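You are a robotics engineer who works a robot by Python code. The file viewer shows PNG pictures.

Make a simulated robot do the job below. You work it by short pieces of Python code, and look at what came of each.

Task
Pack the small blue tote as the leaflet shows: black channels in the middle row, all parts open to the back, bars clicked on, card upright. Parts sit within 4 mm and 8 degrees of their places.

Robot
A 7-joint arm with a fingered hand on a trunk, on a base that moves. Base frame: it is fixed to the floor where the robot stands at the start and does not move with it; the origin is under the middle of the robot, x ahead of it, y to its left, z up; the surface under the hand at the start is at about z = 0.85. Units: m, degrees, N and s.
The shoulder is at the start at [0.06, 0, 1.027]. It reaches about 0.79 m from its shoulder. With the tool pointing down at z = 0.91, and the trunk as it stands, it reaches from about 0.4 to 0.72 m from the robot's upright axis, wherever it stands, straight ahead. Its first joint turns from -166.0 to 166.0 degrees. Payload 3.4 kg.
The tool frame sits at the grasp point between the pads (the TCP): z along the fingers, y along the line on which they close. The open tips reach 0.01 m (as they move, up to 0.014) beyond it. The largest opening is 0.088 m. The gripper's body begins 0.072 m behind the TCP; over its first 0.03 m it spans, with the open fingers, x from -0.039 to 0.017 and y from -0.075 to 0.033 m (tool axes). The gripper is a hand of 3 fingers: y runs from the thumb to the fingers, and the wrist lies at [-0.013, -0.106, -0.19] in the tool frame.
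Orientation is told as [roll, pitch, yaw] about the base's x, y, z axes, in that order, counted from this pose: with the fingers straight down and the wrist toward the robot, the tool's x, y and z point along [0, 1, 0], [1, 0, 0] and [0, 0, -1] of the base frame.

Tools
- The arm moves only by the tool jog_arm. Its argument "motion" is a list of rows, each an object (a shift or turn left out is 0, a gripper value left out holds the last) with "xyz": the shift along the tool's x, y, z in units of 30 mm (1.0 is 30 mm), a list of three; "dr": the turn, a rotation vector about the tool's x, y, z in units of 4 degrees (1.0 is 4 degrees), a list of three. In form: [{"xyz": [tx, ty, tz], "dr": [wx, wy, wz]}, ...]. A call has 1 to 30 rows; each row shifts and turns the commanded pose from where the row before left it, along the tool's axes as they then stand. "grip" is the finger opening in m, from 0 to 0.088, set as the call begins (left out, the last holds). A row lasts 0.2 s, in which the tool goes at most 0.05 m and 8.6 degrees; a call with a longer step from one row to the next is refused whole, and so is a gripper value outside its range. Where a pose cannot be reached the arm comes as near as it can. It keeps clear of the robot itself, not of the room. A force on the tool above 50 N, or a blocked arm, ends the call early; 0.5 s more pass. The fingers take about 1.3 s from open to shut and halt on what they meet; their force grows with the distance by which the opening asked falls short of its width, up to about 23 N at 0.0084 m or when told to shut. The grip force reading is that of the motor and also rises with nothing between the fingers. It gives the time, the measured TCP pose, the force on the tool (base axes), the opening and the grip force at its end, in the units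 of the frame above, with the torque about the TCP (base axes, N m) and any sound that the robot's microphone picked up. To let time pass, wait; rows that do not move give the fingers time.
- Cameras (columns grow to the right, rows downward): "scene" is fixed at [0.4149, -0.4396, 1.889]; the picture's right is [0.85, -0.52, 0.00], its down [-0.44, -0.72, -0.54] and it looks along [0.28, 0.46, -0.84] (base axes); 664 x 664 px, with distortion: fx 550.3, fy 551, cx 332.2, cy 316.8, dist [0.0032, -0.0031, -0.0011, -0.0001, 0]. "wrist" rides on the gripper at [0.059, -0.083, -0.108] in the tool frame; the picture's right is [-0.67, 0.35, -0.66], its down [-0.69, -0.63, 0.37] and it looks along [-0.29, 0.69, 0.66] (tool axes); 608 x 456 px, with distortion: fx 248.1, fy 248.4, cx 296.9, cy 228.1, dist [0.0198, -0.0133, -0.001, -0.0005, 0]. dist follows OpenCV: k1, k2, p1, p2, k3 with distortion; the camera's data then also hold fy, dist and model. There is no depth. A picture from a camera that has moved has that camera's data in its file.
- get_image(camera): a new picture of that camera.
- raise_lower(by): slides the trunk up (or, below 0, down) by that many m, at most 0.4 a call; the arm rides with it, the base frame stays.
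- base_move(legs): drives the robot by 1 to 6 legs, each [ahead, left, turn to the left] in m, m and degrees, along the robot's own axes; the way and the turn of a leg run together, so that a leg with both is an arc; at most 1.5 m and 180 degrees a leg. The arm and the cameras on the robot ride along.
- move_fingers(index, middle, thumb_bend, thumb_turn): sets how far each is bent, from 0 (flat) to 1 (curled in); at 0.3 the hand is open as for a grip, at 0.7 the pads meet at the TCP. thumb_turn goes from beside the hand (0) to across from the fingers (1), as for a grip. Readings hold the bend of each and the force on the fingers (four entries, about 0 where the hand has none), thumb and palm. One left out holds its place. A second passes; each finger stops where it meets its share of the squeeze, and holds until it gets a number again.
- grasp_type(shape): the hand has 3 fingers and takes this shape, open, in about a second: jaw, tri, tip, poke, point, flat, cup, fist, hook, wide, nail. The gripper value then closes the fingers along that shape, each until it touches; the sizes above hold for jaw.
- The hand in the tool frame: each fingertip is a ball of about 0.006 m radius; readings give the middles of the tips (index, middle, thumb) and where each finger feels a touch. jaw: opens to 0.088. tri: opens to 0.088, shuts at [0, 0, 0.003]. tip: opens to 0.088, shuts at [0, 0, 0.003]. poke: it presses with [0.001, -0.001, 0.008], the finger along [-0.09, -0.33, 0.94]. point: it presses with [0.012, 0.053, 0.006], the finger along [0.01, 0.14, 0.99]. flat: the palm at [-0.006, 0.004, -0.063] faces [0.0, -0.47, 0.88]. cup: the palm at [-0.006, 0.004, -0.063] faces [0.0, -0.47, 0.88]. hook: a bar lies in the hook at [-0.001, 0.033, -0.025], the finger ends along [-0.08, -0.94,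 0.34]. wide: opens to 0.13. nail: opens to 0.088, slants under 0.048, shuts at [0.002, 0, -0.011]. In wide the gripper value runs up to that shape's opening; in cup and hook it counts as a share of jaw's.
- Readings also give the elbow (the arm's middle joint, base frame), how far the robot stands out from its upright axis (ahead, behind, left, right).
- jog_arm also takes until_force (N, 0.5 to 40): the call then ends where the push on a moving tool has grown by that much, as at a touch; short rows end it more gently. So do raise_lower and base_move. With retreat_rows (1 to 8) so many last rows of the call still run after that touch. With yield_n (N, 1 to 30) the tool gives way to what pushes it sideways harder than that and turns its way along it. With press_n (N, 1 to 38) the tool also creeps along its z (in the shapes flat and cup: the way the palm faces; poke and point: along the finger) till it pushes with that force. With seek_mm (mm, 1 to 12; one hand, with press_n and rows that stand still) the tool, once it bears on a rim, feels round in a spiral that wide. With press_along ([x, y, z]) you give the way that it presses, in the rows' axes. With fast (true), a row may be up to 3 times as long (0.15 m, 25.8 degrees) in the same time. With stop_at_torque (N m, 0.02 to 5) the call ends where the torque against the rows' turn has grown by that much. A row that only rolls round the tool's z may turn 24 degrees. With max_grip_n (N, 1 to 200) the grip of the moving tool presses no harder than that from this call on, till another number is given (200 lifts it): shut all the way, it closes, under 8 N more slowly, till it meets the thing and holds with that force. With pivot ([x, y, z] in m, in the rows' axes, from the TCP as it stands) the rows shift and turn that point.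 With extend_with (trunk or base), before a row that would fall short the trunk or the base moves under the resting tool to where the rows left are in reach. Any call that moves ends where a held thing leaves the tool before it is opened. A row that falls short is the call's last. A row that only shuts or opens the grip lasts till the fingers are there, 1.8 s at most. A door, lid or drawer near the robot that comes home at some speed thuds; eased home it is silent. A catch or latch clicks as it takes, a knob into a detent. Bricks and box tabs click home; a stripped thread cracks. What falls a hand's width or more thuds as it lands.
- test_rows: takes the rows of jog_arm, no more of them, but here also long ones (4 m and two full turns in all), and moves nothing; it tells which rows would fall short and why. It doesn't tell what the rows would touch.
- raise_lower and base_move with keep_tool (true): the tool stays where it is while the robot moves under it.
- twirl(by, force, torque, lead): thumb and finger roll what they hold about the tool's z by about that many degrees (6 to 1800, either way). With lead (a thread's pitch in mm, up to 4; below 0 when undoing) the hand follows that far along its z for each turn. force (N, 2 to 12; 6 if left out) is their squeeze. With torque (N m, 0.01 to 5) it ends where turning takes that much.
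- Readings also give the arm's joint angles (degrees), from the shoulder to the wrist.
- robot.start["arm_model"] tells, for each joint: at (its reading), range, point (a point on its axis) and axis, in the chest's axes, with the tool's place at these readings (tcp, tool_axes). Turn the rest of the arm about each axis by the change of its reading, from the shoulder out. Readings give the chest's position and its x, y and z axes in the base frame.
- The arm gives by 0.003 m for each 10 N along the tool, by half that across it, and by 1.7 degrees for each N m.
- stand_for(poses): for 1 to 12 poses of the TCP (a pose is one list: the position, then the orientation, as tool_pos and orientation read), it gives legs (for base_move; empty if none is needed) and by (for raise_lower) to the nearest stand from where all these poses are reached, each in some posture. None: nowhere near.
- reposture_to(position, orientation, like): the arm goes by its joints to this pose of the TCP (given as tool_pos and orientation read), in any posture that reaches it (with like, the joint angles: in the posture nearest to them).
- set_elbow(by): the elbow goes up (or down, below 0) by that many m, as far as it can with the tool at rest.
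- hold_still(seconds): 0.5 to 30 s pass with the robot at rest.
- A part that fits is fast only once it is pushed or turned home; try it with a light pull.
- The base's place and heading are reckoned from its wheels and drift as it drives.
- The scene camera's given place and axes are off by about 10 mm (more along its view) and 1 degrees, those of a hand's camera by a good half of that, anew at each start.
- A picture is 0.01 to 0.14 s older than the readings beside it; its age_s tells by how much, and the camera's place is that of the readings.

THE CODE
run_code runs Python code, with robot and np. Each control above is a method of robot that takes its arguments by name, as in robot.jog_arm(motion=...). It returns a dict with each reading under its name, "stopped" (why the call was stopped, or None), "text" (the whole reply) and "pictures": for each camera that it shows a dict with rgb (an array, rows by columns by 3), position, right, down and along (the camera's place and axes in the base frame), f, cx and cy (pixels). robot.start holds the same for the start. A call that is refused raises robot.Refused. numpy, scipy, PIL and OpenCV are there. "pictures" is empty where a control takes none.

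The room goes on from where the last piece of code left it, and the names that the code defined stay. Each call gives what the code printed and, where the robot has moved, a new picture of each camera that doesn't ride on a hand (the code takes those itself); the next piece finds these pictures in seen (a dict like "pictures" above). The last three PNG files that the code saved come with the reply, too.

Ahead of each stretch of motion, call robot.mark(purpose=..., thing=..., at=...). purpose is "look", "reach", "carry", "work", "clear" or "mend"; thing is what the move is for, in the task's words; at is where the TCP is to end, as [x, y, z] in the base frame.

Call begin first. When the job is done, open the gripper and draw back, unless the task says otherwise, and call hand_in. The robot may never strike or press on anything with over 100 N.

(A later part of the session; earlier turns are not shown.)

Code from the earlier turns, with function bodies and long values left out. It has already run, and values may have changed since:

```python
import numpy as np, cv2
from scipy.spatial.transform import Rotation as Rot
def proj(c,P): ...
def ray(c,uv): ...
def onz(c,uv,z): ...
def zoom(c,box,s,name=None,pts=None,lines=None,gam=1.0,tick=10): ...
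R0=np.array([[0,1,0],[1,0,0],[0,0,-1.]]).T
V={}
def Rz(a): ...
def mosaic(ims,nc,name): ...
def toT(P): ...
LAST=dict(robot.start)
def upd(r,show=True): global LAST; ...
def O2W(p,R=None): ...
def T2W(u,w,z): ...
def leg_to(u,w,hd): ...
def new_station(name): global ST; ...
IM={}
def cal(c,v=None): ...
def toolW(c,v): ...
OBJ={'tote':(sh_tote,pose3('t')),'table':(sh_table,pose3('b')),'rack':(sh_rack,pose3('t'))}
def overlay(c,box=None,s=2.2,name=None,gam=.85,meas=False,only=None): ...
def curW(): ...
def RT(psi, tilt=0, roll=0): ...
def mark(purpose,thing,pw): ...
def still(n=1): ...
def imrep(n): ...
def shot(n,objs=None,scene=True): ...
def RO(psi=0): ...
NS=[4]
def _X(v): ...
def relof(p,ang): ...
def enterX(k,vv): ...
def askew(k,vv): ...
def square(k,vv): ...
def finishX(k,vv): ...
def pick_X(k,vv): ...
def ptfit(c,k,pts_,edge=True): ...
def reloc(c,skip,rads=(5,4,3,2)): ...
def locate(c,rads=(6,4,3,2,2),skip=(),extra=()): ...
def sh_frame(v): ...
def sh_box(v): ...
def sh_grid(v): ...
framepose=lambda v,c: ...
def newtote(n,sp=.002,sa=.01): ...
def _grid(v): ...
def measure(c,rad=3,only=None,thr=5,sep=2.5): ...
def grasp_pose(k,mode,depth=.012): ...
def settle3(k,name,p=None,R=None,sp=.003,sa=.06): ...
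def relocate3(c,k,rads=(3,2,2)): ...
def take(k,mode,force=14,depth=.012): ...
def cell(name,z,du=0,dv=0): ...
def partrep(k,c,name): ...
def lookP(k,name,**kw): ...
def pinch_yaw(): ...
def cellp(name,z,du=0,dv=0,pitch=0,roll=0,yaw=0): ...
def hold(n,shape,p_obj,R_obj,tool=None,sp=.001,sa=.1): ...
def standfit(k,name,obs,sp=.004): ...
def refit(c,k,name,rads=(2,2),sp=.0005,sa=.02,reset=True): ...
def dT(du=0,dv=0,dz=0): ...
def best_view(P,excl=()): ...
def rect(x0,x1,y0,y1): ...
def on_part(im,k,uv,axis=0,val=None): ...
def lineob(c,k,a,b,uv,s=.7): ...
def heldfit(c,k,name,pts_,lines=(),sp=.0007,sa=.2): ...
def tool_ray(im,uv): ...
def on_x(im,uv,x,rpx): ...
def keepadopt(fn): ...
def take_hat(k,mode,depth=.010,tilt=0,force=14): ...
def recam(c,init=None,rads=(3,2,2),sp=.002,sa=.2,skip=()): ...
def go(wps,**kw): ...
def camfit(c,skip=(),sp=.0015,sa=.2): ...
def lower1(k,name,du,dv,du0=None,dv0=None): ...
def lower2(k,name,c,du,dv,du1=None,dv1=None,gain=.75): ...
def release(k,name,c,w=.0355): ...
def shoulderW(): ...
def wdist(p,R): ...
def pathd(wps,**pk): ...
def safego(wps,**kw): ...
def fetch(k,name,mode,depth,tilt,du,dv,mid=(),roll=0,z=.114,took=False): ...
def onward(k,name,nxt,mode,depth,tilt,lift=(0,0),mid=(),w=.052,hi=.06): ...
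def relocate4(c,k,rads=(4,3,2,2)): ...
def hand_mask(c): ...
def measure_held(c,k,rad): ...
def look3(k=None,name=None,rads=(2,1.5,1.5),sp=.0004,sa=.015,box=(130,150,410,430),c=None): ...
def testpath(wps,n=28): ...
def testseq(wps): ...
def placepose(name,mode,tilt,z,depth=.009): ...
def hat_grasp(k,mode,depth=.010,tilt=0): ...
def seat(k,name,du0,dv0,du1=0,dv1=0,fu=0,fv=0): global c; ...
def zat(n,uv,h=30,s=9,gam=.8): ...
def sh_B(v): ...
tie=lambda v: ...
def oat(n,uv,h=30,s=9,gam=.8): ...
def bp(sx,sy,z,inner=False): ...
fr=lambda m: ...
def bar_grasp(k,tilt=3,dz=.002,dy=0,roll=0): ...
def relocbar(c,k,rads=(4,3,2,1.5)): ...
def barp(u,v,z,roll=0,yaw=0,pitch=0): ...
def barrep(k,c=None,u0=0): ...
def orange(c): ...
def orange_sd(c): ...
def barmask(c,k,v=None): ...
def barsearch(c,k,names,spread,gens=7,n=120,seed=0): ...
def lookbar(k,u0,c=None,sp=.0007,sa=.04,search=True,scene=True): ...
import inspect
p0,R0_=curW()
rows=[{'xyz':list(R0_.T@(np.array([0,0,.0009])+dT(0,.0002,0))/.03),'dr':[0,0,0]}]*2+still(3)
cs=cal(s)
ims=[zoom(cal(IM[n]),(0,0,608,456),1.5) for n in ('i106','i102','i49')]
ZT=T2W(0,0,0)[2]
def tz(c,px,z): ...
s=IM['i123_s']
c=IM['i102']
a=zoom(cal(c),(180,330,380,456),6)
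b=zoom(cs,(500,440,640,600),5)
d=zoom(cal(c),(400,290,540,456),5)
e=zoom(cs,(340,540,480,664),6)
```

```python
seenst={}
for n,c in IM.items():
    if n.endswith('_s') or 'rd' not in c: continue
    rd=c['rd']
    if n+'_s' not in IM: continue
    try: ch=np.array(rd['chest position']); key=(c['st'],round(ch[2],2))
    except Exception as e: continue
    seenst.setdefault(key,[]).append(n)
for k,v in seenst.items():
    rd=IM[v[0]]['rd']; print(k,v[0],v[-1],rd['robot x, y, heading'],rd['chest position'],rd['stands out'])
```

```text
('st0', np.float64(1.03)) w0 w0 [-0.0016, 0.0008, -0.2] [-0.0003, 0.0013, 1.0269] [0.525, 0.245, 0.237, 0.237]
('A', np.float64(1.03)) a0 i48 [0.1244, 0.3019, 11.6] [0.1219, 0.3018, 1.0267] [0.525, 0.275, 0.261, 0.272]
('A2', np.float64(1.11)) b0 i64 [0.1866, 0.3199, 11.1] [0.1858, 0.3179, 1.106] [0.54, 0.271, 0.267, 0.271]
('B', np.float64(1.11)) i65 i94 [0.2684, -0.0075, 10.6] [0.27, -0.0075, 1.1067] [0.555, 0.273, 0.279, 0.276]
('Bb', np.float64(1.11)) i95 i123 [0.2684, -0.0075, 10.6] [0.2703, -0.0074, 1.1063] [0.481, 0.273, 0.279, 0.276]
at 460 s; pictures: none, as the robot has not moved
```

```python
s=IM['i123_s']; c=IM['i102']
for nm,px in [('leg a',(369.5,597)),('leg b',(378.5,607)),('nb leg',(418,653)),('skirt floor',(522,476)),('nb back leg',(537,515))]: print(nm,tz(s,px,-ZT))
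print('i102 skirt floor',tz(c,(258,359),-ZT),tz(c,(225,454),-ZT))
for z in (.06,.08,.1,.12): print('skirt top',z,tz(s,(531,466),z-ZT),tz(c,(272.5,362),z-ZT))
print('i102 corner',tz(c,(482.5,429.5),0),'bar',tz(c,(486,402.5),.0155),tz(c,(479.5,401),.0155),tz(c,(486,352),.0155),'base',tz(c,(457.5,351),.003))
print('i49 left end',tz(IM['i49'],(371,168),.0155))
ims=[zoom(cal(IM[n]),(0,230,300,600),2.6) for n in ('w0_s','i64_s','i94_s')]
mosaic(ims,3,'c.png')
```

```text
leg a [-120. -591. -849.]
leg b [-119. -629. -849.]
nb leg [-119. -791. -849.]
skirt floor [ 523. -681. -849.]
nb back leg [ 456. -793. -849.]
i102 skirt floor [ 511. -715. -849.] [  513. -1050.  -849.]
skirt top 0.06 [ 545. -679. -789.] [ 549. -705. -789.]
skirt top 0.08 [ 536. -679. -769.] [ 537. -703. -769.]
skirt top 0.1 [ 526. -678. -749.] [ 524. -702. -749.]
skirt top 0.12 [ 517. -677. -729.] [ 512. -701. -729.]
i102 corner [ 507. -650.    0.] bar [ 480. -608.   15.] [ 456. -610.   15.] [ 480. -527.   15.] base [ 404. -548.    3.]
i49 left end [ 464. -283.   15.]
at 460 s; pictures: none, as the robot has not moved
```

View /workdir/runs/start0/c.png

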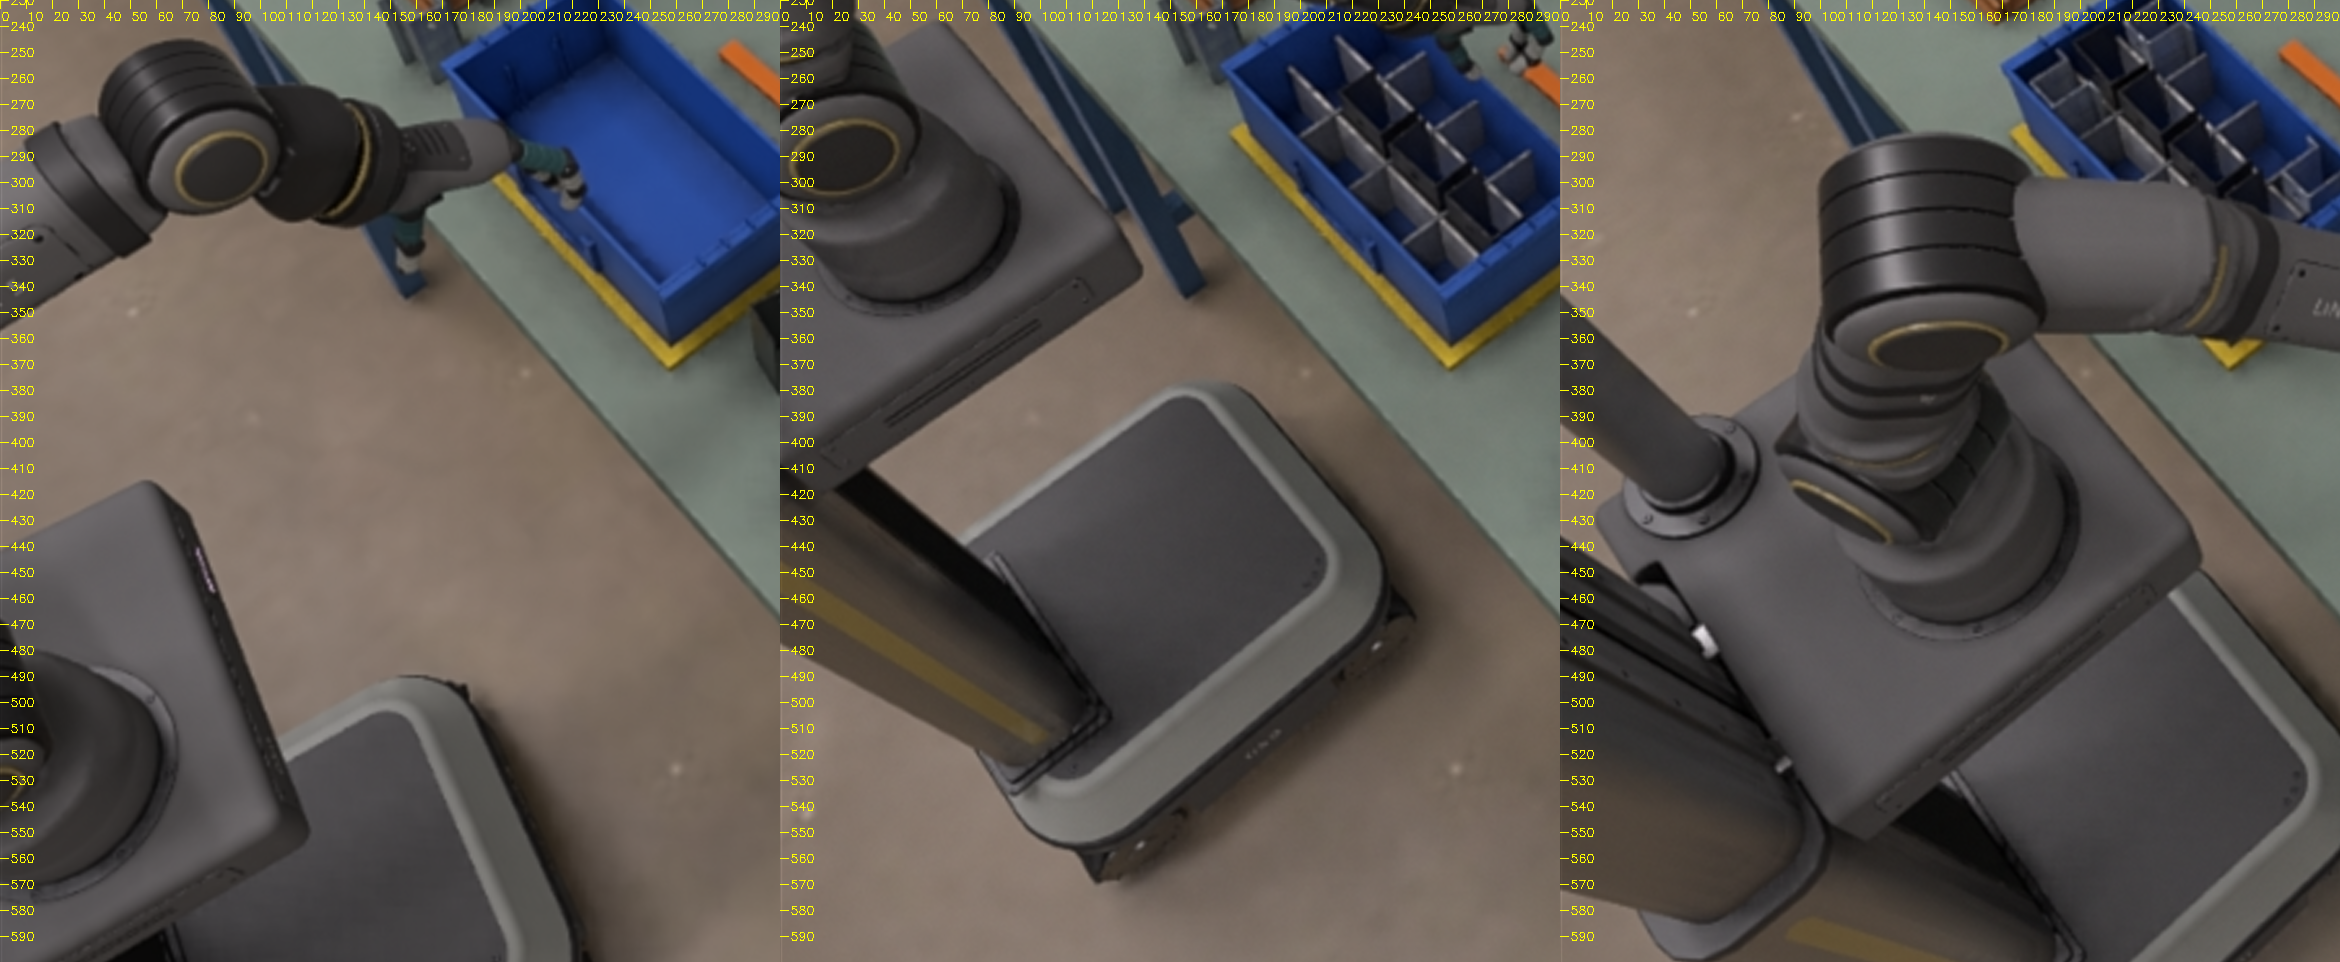

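```python
def chestW(c):
    rd=c['rd']; p=np.array(rd['chest position']); A=np.array(rd['chest axes']).T; st=c['st']
    a=V.get(st+'_a',0); 
    # use the same station transform as toolW
    pt,Rt=toolW(c,V); po=np.array(rd['tool_pos']); Ro=Rot.from_euler('xyz',rd['orientation'],degrees=True).as_matrix()@R0
    Q=Rz(a); return pt+Q@(p-po),Q@A
def tri_chest(obs,trunk=True):
    A_=np.zeros((3,3)); b=np.zeros(3); L=[]
    for n,px in obs:
        cs=cal(IM[n+'_s']); p,R=chestW(IM[n])
        if not trunk: p=p*[1,1,0]
        o=R.T@(cs['position']-p); d=R.T@ray(cs,px)[0]; d/=np.linalg.norm(d); M=np.eye(3)-np.outer(d,d); A_+=M; b+=M@o; L.append((o,M))
    x=np.linalg.solve(A_,b); return (x*1000).round(0),[round(np.linalg.norm(M@(x-o))*1000,1) for o,M in L]
print('FR bottom',tri_chest([('w0',(118,551)),('i64',(139.5,334)),('i94',(247,446))]))
print('FR top',tri_chest([('w0',(106,546)),('i64',(130,320)),('i94',(238,428))]))
print('FL top',tri_chest([('w0',(57,415)),('i64',(63,238)),('i123',(155,331))]))
print('screw',tri_chest([('w0',(91,564)),('i64',(114,339.5)),('i94',(226,456))]))
print('mast foot',tri_chest([('i64',(125,504)),('i123',(200,597))],False))
print('base FR top',tri_chest([('i64',(213,448)),('i123',(288,530))],False))
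```

```text
FR bottom (array([ 172.,  -96., -233.]), [np.float64(1.7), np.float64(0.6), np.float64(2.1)])
FR top (array([ 171.,  -89., -178.]), [np.float64(4.8), np.float64(3.5), np.float64(8.0)])
FL top (array([ 173.,  186., -171.]), [np.float64(1.7), np.float64(2.4), np.float64(1.1)])
screw (array([ 128.,  -98., -200.]), [np.float64(3.7), np.float64(4.6), np.float64(1.1)])
mast foot (array([ -99., -129.,  272.]), [np.float64(0.4), np.float64(0.4)])
base FR top (array([ 182., -146.,  224.]), [np.float64(1.1), np.float64(1.1)])
at 460 s; pictures: none, as the robot has not moved
```

```python
res=[]
for n,c in IM.items():
    if n.endswith('_s') or 'rd' not in c or c['f']>400: continue
    try:
        p,R=chestW(c); cc=cal(c)
    except Exception as e: continue
    P=np.array([p+R@x for x in [(.172,-.096,-.233),(.172,.19,-.233),(0,-.096,-.233),(0,.19,-.233),(-.1,0,-.35),(0,0,-.3)]])
    d=(P-cc['position'])@np.array(cc['along']); 
    dn=d/np.linalg.norm(P-cc['position'],axis=1)
    q=proj(cc,P); ok=(dn>.45)&(q[:,0]>0)&(q[:,0]<608)&(q[:,1]>0)&(q[:,1]<456)
    if ok.sum(): res.append((n,ok.astype(int),(R.T@(cc['position']-p)).round(3),q[ok].round(0).tolist()))
for r_ in res: print(r_)
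print(min(c['rd']['chest position'][2] for c in IM.values() if 'rd' in c and c['st'] in('A2','B','Bb')),max(c['rd']['chest position'][2] for c in IM.values() if 'rd' in c))
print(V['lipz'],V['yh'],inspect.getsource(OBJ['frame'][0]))
```

```text
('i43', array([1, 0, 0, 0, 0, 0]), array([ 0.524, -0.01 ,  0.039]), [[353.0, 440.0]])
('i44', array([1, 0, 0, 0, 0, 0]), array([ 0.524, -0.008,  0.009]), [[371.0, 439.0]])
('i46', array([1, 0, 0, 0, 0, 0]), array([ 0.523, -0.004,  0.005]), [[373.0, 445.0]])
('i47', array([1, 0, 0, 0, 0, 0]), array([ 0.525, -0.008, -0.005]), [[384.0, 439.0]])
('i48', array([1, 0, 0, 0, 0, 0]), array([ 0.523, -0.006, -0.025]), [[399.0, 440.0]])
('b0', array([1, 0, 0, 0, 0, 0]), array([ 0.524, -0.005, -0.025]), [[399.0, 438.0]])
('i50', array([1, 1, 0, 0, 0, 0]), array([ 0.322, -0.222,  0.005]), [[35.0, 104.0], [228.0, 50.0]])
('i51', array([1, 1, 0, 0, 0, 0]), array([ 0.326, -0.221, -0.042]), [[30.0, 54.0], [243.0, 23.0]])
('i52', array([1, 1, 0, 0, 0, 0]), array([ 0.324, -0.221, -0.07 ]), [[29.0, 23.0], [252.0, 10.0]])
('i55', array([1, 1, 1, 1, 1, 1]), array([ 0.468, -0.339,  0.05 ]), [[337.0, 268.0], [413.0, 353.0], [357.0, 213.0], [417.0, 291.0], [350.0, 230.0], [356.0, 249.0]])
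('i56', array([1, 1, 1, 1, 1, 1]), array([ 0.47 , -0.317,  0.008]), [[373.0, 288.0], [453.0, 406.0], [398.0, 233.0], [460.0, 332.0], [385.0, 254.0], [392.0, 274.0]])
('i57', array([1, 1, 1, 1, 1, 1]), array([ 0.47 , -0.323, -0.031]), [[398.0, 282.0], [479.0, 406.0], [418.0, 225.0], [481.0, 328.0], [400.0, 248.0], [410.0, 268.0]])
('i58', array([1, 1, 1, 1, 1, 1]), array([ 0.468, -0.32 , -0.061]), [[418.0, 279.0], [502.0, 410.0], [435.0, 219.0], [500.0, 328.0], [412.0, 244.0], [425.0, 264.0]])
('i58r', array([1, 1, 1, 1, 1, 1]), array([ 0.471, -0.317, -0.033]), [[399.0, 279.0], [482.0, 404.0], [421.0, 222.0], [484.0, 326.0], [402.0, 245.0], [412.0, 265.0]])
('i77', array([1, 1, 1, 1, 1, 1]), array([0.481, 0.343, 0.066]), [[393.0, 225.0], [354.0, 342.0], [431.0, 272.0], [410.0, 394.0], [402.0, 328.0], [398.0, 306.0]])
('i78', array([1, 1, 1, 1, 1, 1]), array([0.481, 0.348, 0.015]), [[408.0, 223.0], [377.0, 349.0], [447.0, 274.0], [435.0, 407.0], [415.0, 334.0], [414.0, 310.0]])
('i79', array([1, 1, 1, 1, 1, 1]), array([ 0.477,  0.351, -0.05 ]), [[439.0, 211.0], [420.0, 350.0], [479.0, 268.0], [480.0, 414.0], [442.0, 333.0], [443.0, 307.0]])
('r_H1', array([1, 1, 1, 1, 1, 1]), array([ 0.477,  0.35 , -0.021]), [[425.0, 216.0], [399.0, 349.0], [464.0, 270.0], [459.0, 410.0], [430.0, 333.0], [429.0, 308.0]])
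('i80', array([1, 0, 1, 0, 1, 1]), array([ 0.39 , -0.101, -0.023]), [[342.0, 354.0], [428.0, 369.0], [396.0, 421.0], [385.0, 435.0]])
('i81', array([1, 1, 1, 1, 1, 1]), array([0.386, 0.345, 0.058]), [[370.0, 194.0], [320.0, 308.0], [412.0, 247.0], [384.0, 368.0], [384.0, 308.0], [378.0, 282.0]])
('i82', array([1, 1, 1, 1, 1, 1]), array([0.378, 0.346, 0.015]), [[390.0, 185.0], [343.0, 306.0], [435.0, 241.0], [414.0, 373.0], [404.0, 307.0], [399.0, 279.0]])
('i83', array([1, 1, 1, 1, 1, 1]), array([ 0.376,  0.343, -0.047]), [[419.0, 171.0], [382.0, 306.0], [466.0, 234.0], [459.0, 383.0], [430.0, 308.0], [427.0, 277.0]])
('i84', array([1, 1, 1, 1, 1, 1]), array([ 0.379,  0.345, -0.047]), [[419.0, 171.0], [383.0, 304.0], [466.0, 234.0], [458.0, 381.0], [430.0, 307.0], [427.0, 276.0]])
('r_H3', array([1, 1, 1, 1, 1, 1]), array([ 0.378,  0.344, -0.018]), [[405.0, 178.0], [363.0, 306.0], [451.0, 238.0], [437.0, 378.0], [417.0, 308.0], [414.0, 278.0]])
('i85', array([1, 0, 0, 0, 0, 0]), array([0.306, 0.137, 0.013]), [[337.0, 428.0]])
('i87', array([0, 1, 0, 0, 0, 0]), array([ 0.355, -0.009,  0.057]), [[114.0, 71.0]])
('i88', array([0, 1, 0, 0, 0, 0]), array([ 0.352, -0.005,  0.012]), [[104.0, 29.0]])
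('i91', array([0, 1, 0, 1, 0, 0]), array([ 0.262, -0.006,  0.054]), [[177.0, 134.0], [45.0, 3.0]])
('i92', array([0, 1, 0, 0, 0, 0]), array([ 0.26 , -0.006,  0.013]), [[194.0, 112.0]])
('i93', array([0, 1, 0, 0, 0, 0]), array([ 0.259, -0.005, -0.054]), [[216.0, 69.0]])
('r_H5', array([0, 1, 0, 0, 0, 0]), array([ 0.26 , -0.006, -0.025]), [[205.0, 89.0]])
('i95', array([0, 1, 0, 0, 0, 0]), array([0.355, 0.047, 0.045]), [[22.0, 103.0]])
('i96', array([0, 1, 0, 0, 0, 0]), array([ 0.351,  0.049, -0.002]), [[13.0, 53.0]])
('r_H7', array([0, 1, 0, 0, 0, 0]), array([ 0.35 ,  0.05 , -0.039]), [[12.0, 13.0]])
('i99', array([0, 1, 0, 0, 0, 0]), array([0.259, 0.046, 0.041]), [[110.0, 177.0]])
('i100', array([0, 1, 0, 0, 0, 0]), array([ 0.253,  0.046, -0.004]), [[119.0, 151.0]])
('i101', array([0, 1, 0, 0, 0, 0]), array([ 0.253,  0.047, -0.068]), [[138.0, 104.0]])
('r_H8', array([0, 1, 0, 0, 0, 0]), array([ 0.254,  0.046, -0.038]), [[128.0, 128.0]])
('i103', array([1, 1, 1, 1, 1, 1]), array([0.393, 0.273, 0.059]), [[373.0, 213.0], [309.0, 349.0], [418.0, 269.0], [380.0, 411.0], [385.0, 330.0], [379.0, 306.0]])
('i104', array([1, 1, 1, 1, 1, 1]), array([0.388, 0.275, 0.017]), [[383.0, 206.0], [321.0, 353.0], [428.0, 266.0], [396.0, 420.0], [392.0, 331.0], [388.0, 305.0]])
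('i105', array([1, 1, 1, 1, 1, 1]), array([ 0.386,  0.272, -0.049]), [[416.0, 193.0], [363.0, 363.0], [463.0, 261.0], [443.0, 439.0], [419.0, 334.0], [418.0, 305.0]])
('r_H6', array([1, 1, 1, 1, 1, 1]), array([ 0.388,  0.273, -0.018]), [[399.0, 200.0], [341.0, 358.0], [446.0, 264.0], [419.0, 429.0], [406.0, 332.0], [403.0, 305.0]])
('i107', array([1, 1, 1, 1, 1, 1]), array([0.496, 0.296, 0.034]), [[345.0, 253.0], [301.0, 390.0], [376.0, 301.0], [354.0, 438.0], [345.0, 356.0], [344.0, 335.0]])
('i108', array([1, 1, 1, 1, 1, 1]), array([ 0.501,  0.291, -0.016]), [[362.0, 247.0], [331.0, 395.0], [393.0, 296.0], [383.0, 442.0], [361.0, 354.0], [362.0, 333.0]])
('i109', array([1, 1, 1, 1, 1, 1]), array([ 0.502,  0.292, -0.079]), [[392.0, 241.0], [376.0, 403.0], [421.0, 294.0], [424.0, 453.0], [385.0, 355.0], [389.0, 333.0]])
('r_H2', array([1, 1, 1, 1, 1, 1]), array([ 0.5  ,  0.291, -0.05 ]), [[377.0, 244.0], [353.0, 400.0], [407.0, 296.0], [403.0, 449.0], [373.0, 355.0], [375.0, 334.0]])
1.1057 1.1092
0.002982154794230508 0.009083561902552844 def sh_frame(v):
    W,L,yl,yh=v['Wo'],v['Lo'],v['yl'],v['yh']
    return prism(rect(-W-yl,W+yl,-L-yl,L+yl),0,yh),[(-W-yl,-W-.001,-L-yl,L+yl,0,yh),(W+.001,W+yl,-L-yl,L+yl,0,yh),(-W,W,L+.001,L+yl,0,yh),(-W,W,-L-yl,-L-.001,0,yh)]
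at 460 s; pictures: none, as the robot has not moved
```

```python
import cv2
def drawplate(n,box,s,gam=.6):
    c=IM[n]; cc=cal(c); p,R=chestW(c if not n.endswith('_s') else IM[n[:-2]])
    im=(255*(cc['rgb']/255.)**gam).astype(np.uint8)[box[1]:box[3],box[0]:box[2]]; im=cv2.resize(im,None,fx=s,fy=s,interpolation=cv2.INTER_CUBIC)
    x0,x1,y0,y1,z0,z1=PL
    C=np.array([(x,y,z) for x in (x0,x1) for y in (y0,y1) for z in (z0,z1)])
    for i in range(8):
        for j in range(i):
            if bin(i^j).count('1')==1:
                P=p+(C[i]+(C[j]-C[i])*np.linspace(0,1,60)[:,None])@R.T; P=P[(P-cc['position'])@np.array(cc['along'])>.02]
                if len(P)==0: continue
                for q in (proj(cc,P)+.5-box[:2])*s-.5:
                    if abs(q).max()<5000: cv2.circle(im,(int(round(q[0])),int(round(q[1]))),1,(255,0,0),-1)
    return im
PL=(-.1,.175,-.098,.19,-.233,-.168)
ims=[drawplate('i51',(0,0,304,228),3),drawplate('i58',(304,180,608,456),3),drawplate('i83',(304,130,608,410),3),drawplate('i93',(0,0,304,228),3),drawplate('i101',(0,0,304,228),3),drawplate('i105',(304,180,608,456),3)]
mosaic(ims,3,'d.png')
```

```text
at 460 s; pictures: none, as the robot has not moved
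```

View /workdir/runs/start0/d.png

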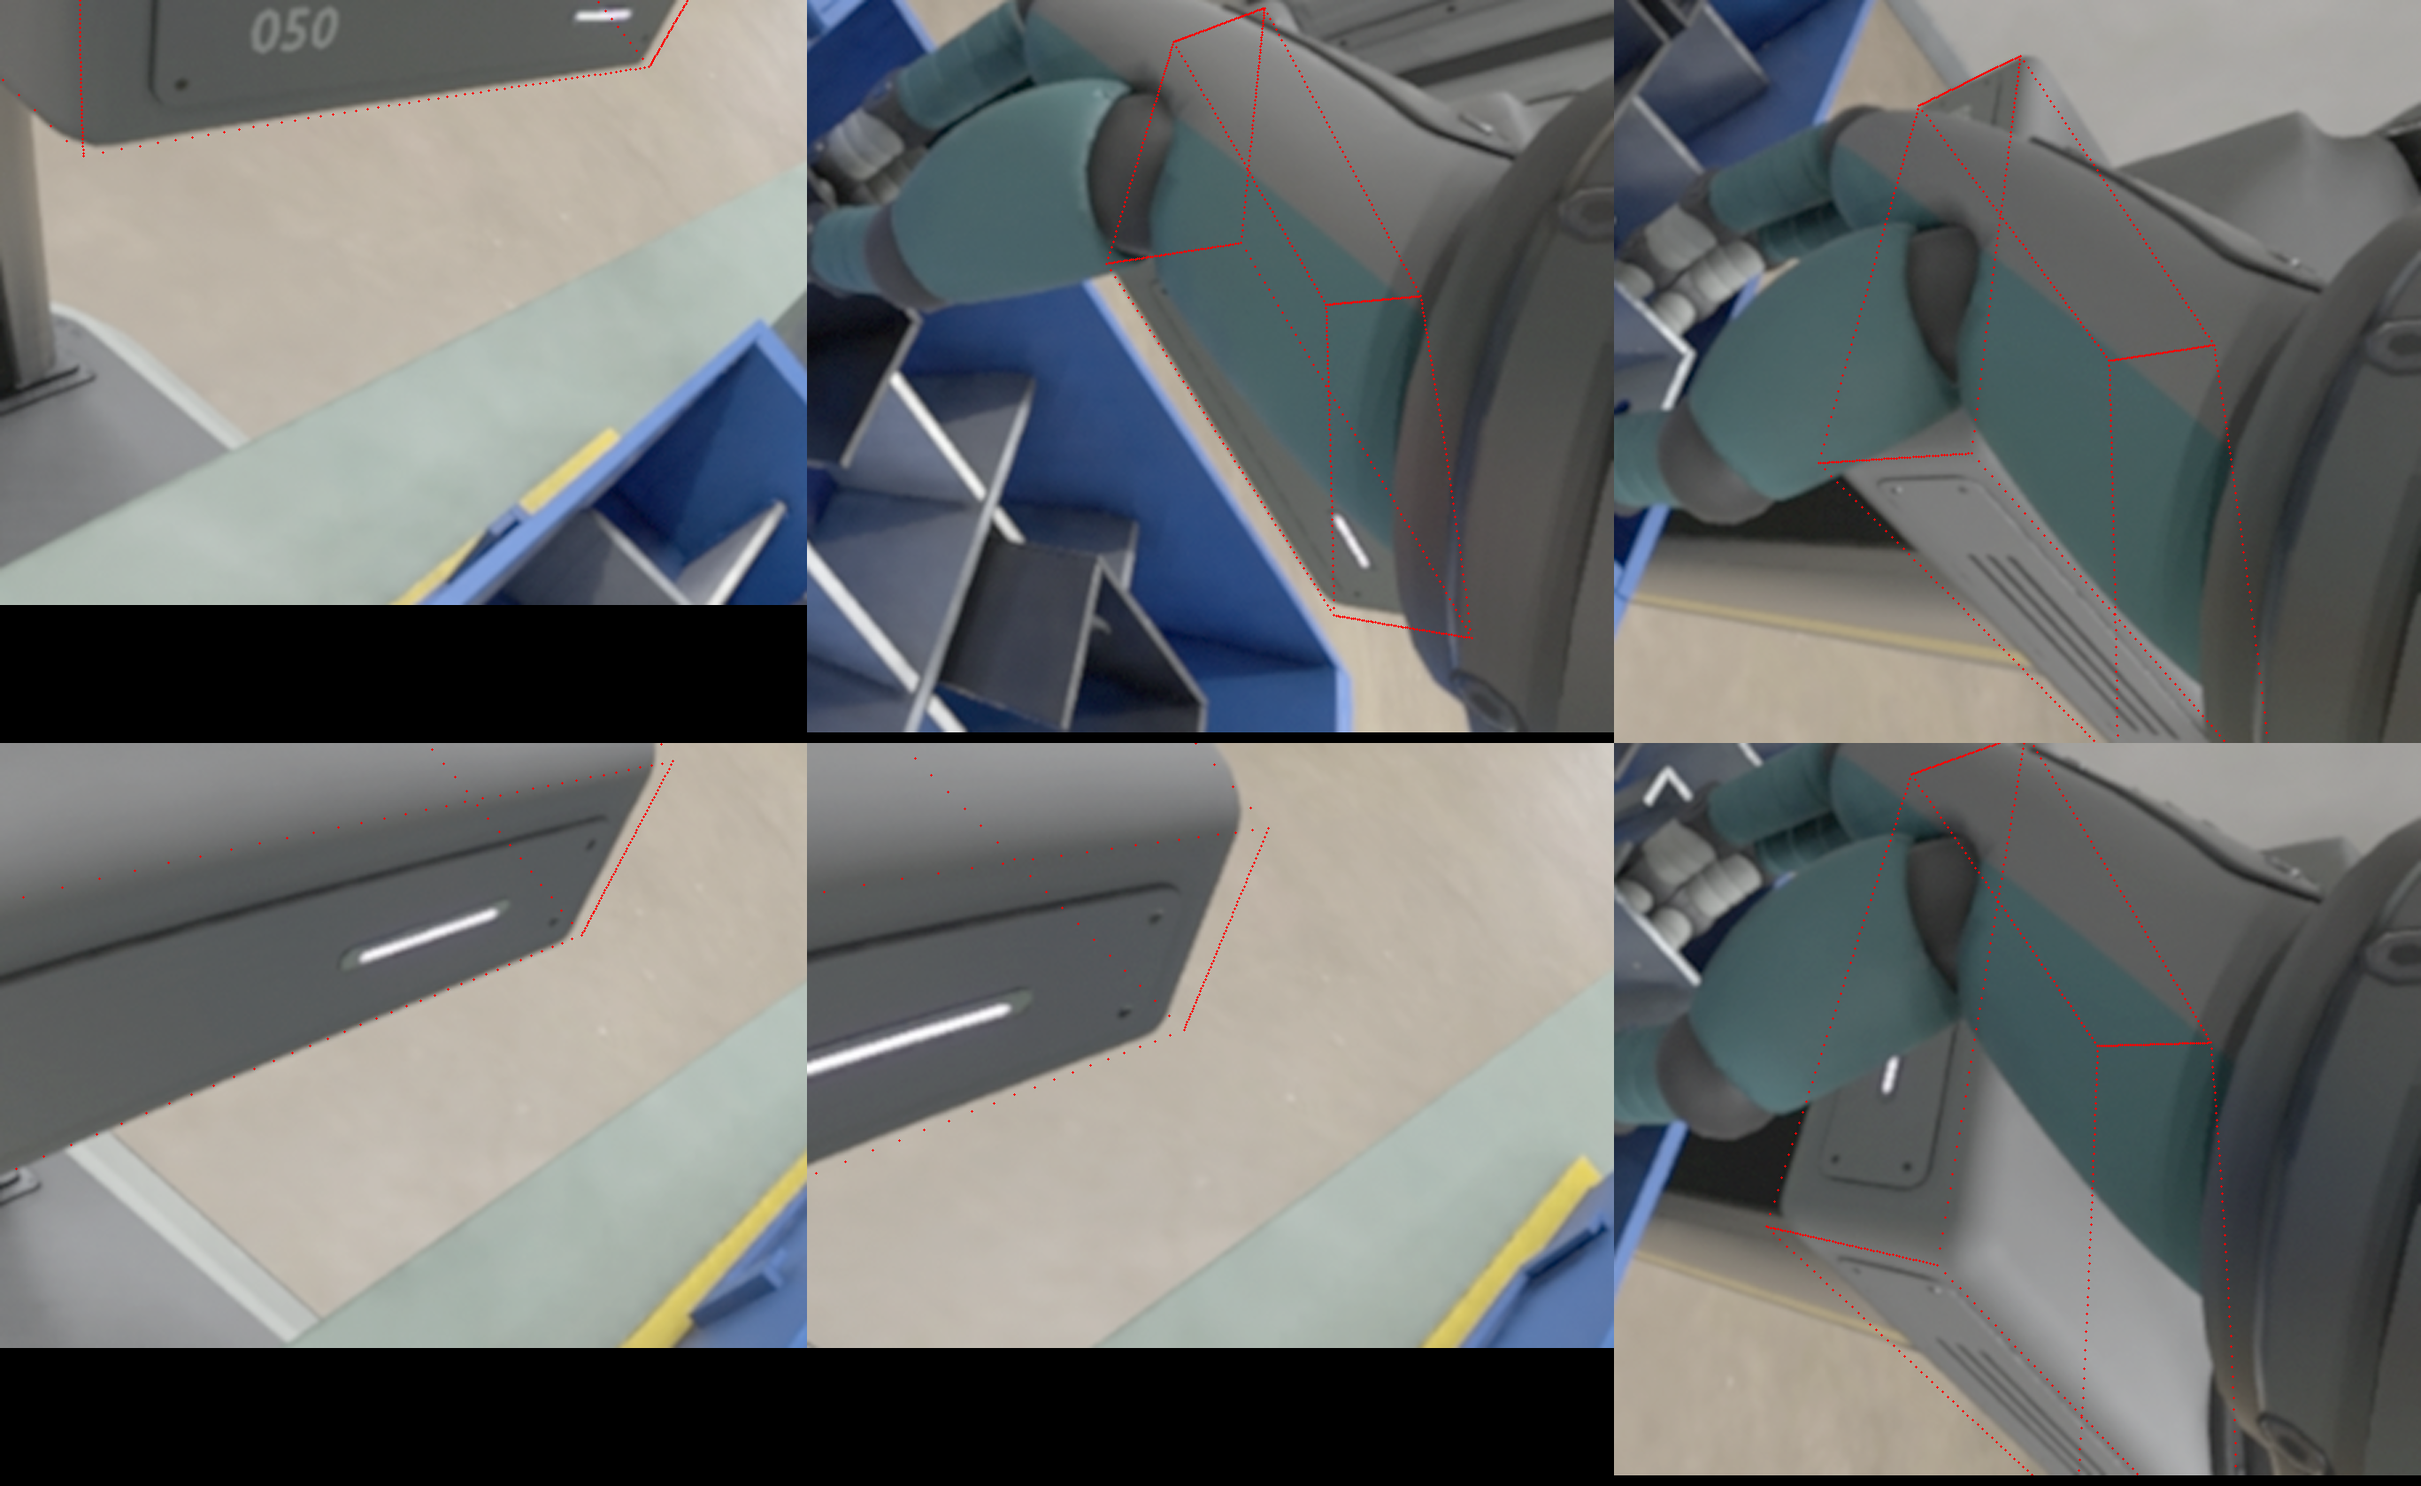

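```python
pB,RB=barp(.0245,0,.1085)
OBJ['B1']=(sh_B,(lambda pB,RB:(lambda v,c:(T2W(.0245,0,.1083),RO())))(pB,RB))
p0,R0_=curW()
mark('clear','orange bar',p0+[0,0,.06])
rows=[{'xyz':list(R0_.T@np.array([0,0,-.0012])/.03),'dr':[0,0,0]}]+still(1)
r=upd(robot.jog_arm(motion=rows,grip=.034)); print(LAST['fingertips'],LAST['finger forces'])
p0,R0_=curW()
Rp=RT(0,-5,12); pp=T2W(.087,-.458,.15)
mark('reach','orange bar',pp)
wps=[(p0+[0,0,.055],R0_),(T2W(.09,-.2,.18),RT(0,-2,6)),(pp,Rp)]
r=safego(wps,vmax=.04,blend=.035)
c=shot('i124'); NS[0]=125
mosaic([zoom(cal(c),(0,0,608,456),1.5)],1,'a.png')
```

```text
t 460.6 pos [0.6307, 0.2363, 0.9582] ori [1.3, -0.9, 11.1] F [-0.4, 0.5, 0.0] T [0.0, 0.01, -0.01] w 0.0228 gf 0.0 q [-29.4, 4.5, 4.6, 136.2, -73.7, 20.0, 100.8]  
   {"joints allow a turn about the tool's z of": [180.0, -20.0]}
[[0.003, 0.0172, 0.0039], [-0.0096, 0.0171, 0.0047], [-0.0009, -0.0217, 0.0033]] [0.0, 0.1, 0.0, 0.0, 0.0, 0.1]
   wrist distance 0.281..0.445
t 464.7 pos [0.7762, -0.2026, 0.9979] ori [11.9, -4.3, 11.5] F [-1.0, 0.2, -0.6] T [0.0, 0.01, -0.01] w 0.0313 gf 0.1 q [10.0, 43.5, -55.0, 92.9, 84.6, 71.5, -90.2]  
   {"joints allow a turn about the tool's z of": [160.0, -70.0]}
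   rows 18 err mm [-1.7 -0.9 -0.9] deg [-0.24  0.67  0.26] T-frame [  85.1 -458.5  149.1]
at 465 s; pictures: scene, a.png
```

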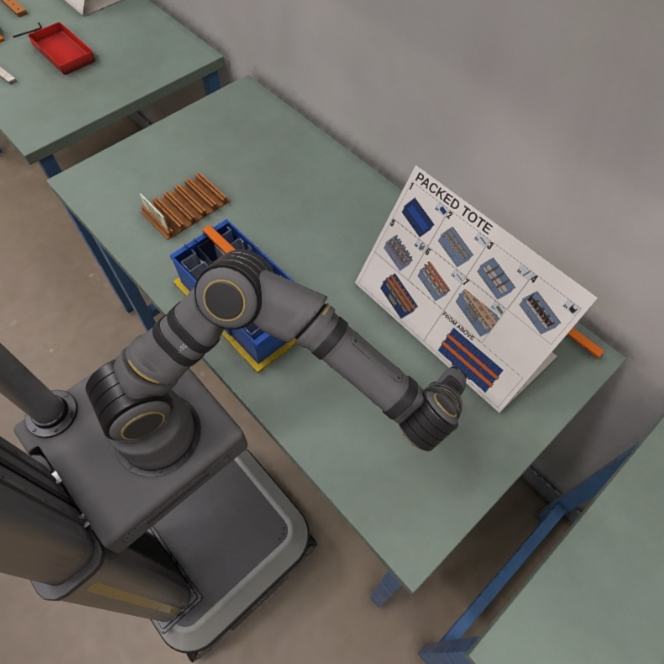

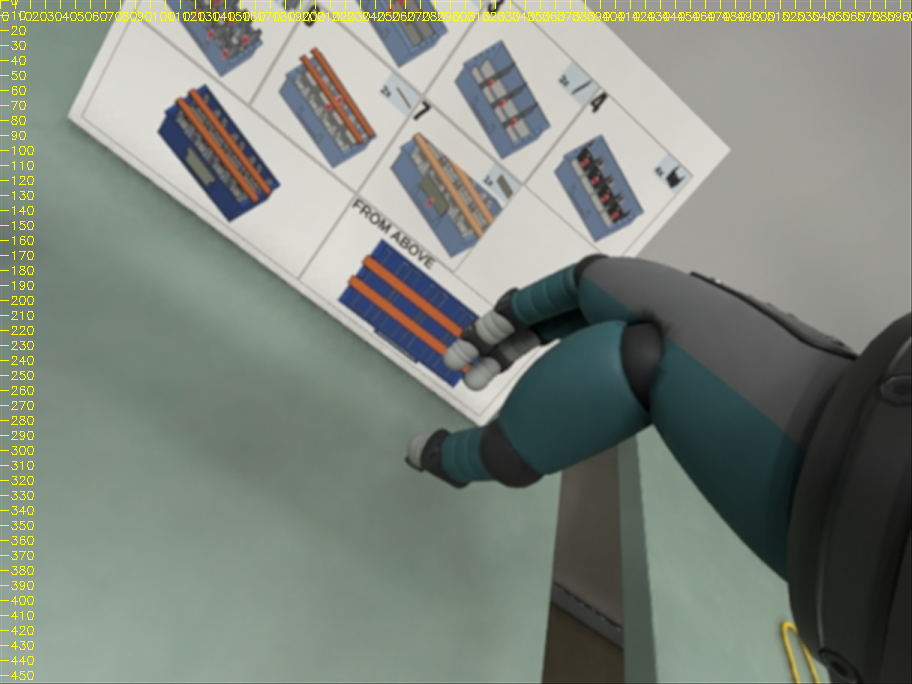

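```python
camfit(c); imrep(c['nm'])
pc,Rc=chestW(c); print('chest T',(toT(pc)[0]*1000).round(1),np.degrees(np.arctan2(Rc[1,0],Rc[0,0])-V['ta']).round(2),LAST['robot x, y, heading'])
print(leg_to(-.385,-.339,0))
mosaic([overlay(c,(0,0,608,456),1.6)],1,'a.png')
```

```text
i124 dt [-0.29 -0.05  0.8 ] dr [0.03 0.03 0.07]
chest T [-373.6 -169.4  259.8] -0.58 [0.2684, -0.0075, 10.6]
[-0.009110877829770613, -0.1707948478833154, 0.6338469595423448]
at 465 s; pictures: a.png
```

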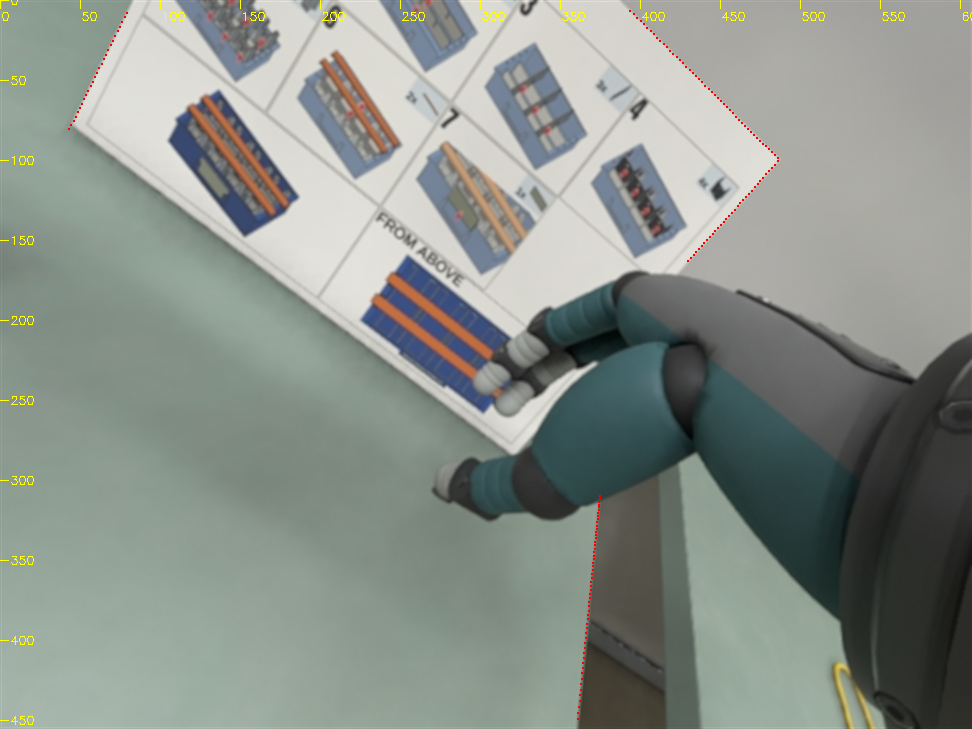

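```python
mark('reach','orange bar',T2W(.075,-.629,.15))
r=upd(robot.base_move(legs=[leg_to(-.380,-.339,0)])); new_station('D0')
c=shot('i125'); NS[0]=126; locate(c,rads=(8,6,4,3,2,2))
pc,Rc=chestW(c); print('chest T',(toT(pc)[0]*1000).round(1),np.degrees(np.arctan2(Rc[1,0],Rc[0,0])-V['ta']).round(2),LAST['robot x, y, heading'])
mosaic([overlay(c,(0,0,608,456),1.6),drawplate('i125_s',(100,330,460,664),2.2,.8)],2,'a.png')
```

```text
t 466.5 pos [0.8074, -0.3611, 0.998] ori [12.0, -4.8, 12.2] F [0.3, 0.5, 1.1] T [0.0, -0.01, 0.02] w 0.0313 gf 0.0 q [10.1, 43.5, -54.9, 92.9, 84.9, 71.5, -90.4]  
(124, 0.101) i125 dt [-0.01 -0.    0.02] dr [-0.02 -0.01  0.  ]
D0_x=-3.99(3.80) D0_y=-0.47(1.29) D0_a=-0.29(0.13)
chest T [-385.5 -340.7  257.9] 0.03 [0.3011, -0.1694, 11.5]
at 466 s; pictures: scene, a.png
```

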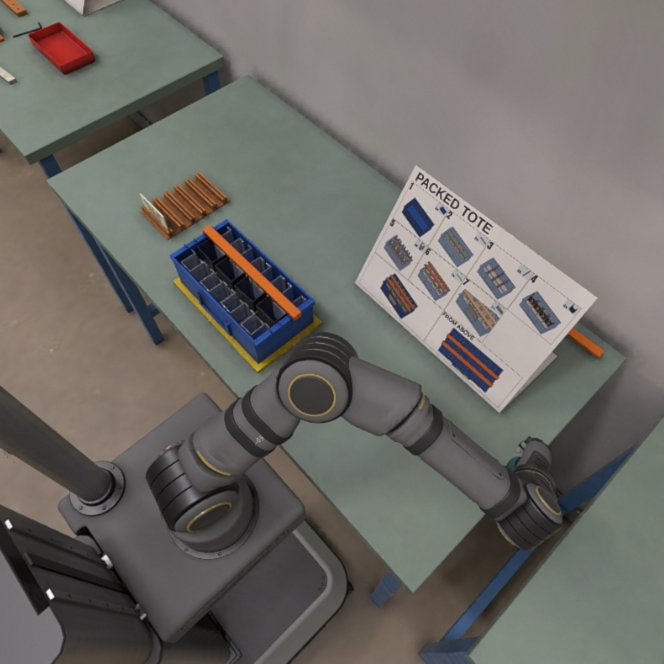

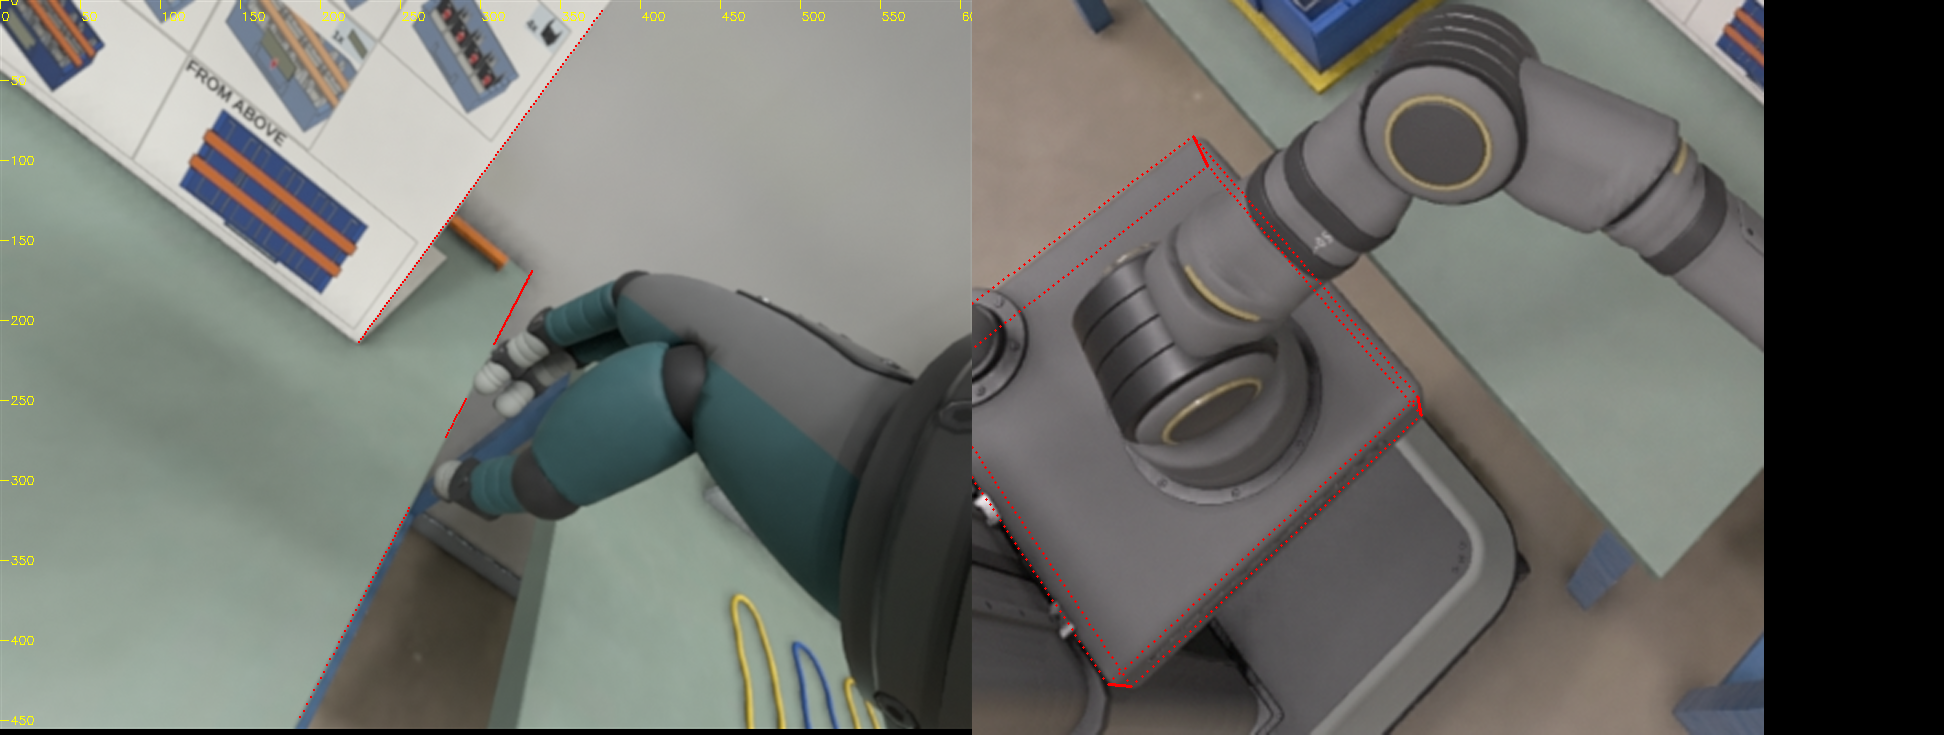

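```python
s=IM['i125_s']; cs=cal(s)
def drawlines(cc,segs,box,sc,gam=.7):
    im=(255*(cc['rgb']/255.)**gam).astype(np.uint8)[box[1]:box[3],box[0]:box[2]]; im=cv2.resize(im,None,fx=sc,fy=sc,interpolation=cv2.INTER_CUBIC)
    for a,b,col in segs:
        P=np.array(a)+(np.array(b)-np.array(a))*np.linspace(0,1,80)[:,None]; P=P[(P-cc['position'])@np.array(cc['along'])>.02]
        if len(P)==0: continue
        for q in (proj(cc,P)+.5-box[:2])*sc-.5:
            if abs(q).max()<5000: cv2.circle(im,(int(round(q[0])),int(round(q[1]))),1,col,-1)
    return im
red,yel,grn=(255,0,0),(255,255,0),(0,255,0)
segs=[(T2W(-.65,-.3407-.237,z-ZT),T2W(.1,-.3407-.237,z-ZT),col) for z,col in ((0,red),(.07,yel))]+[(T2W(-.12,-.588,-ZT),T2W(-.12,-.588,-.5),grn),(T2W(-.12,-.588,-ZT),T2W(-.12,-.628,-ZT),grn)]
a=drawlines(cs,segs,(280,520,420,664),6)
segs=[(T2W(-.45,-.1527,.09),T2W(0,-.1527,.09),red),(T2W(-.45,-.1527,.02),T2W(0,-.1527,.02),yel),(T2W(-.076,-.1405,0),T2W(-.076,-.1405,.1),grn)]
b=drawlines(cs,segs,(160,290,320,440),6)
mosaic([a,b],2,'a.png')
```

```text
at 466 s; pictures: a.png
```

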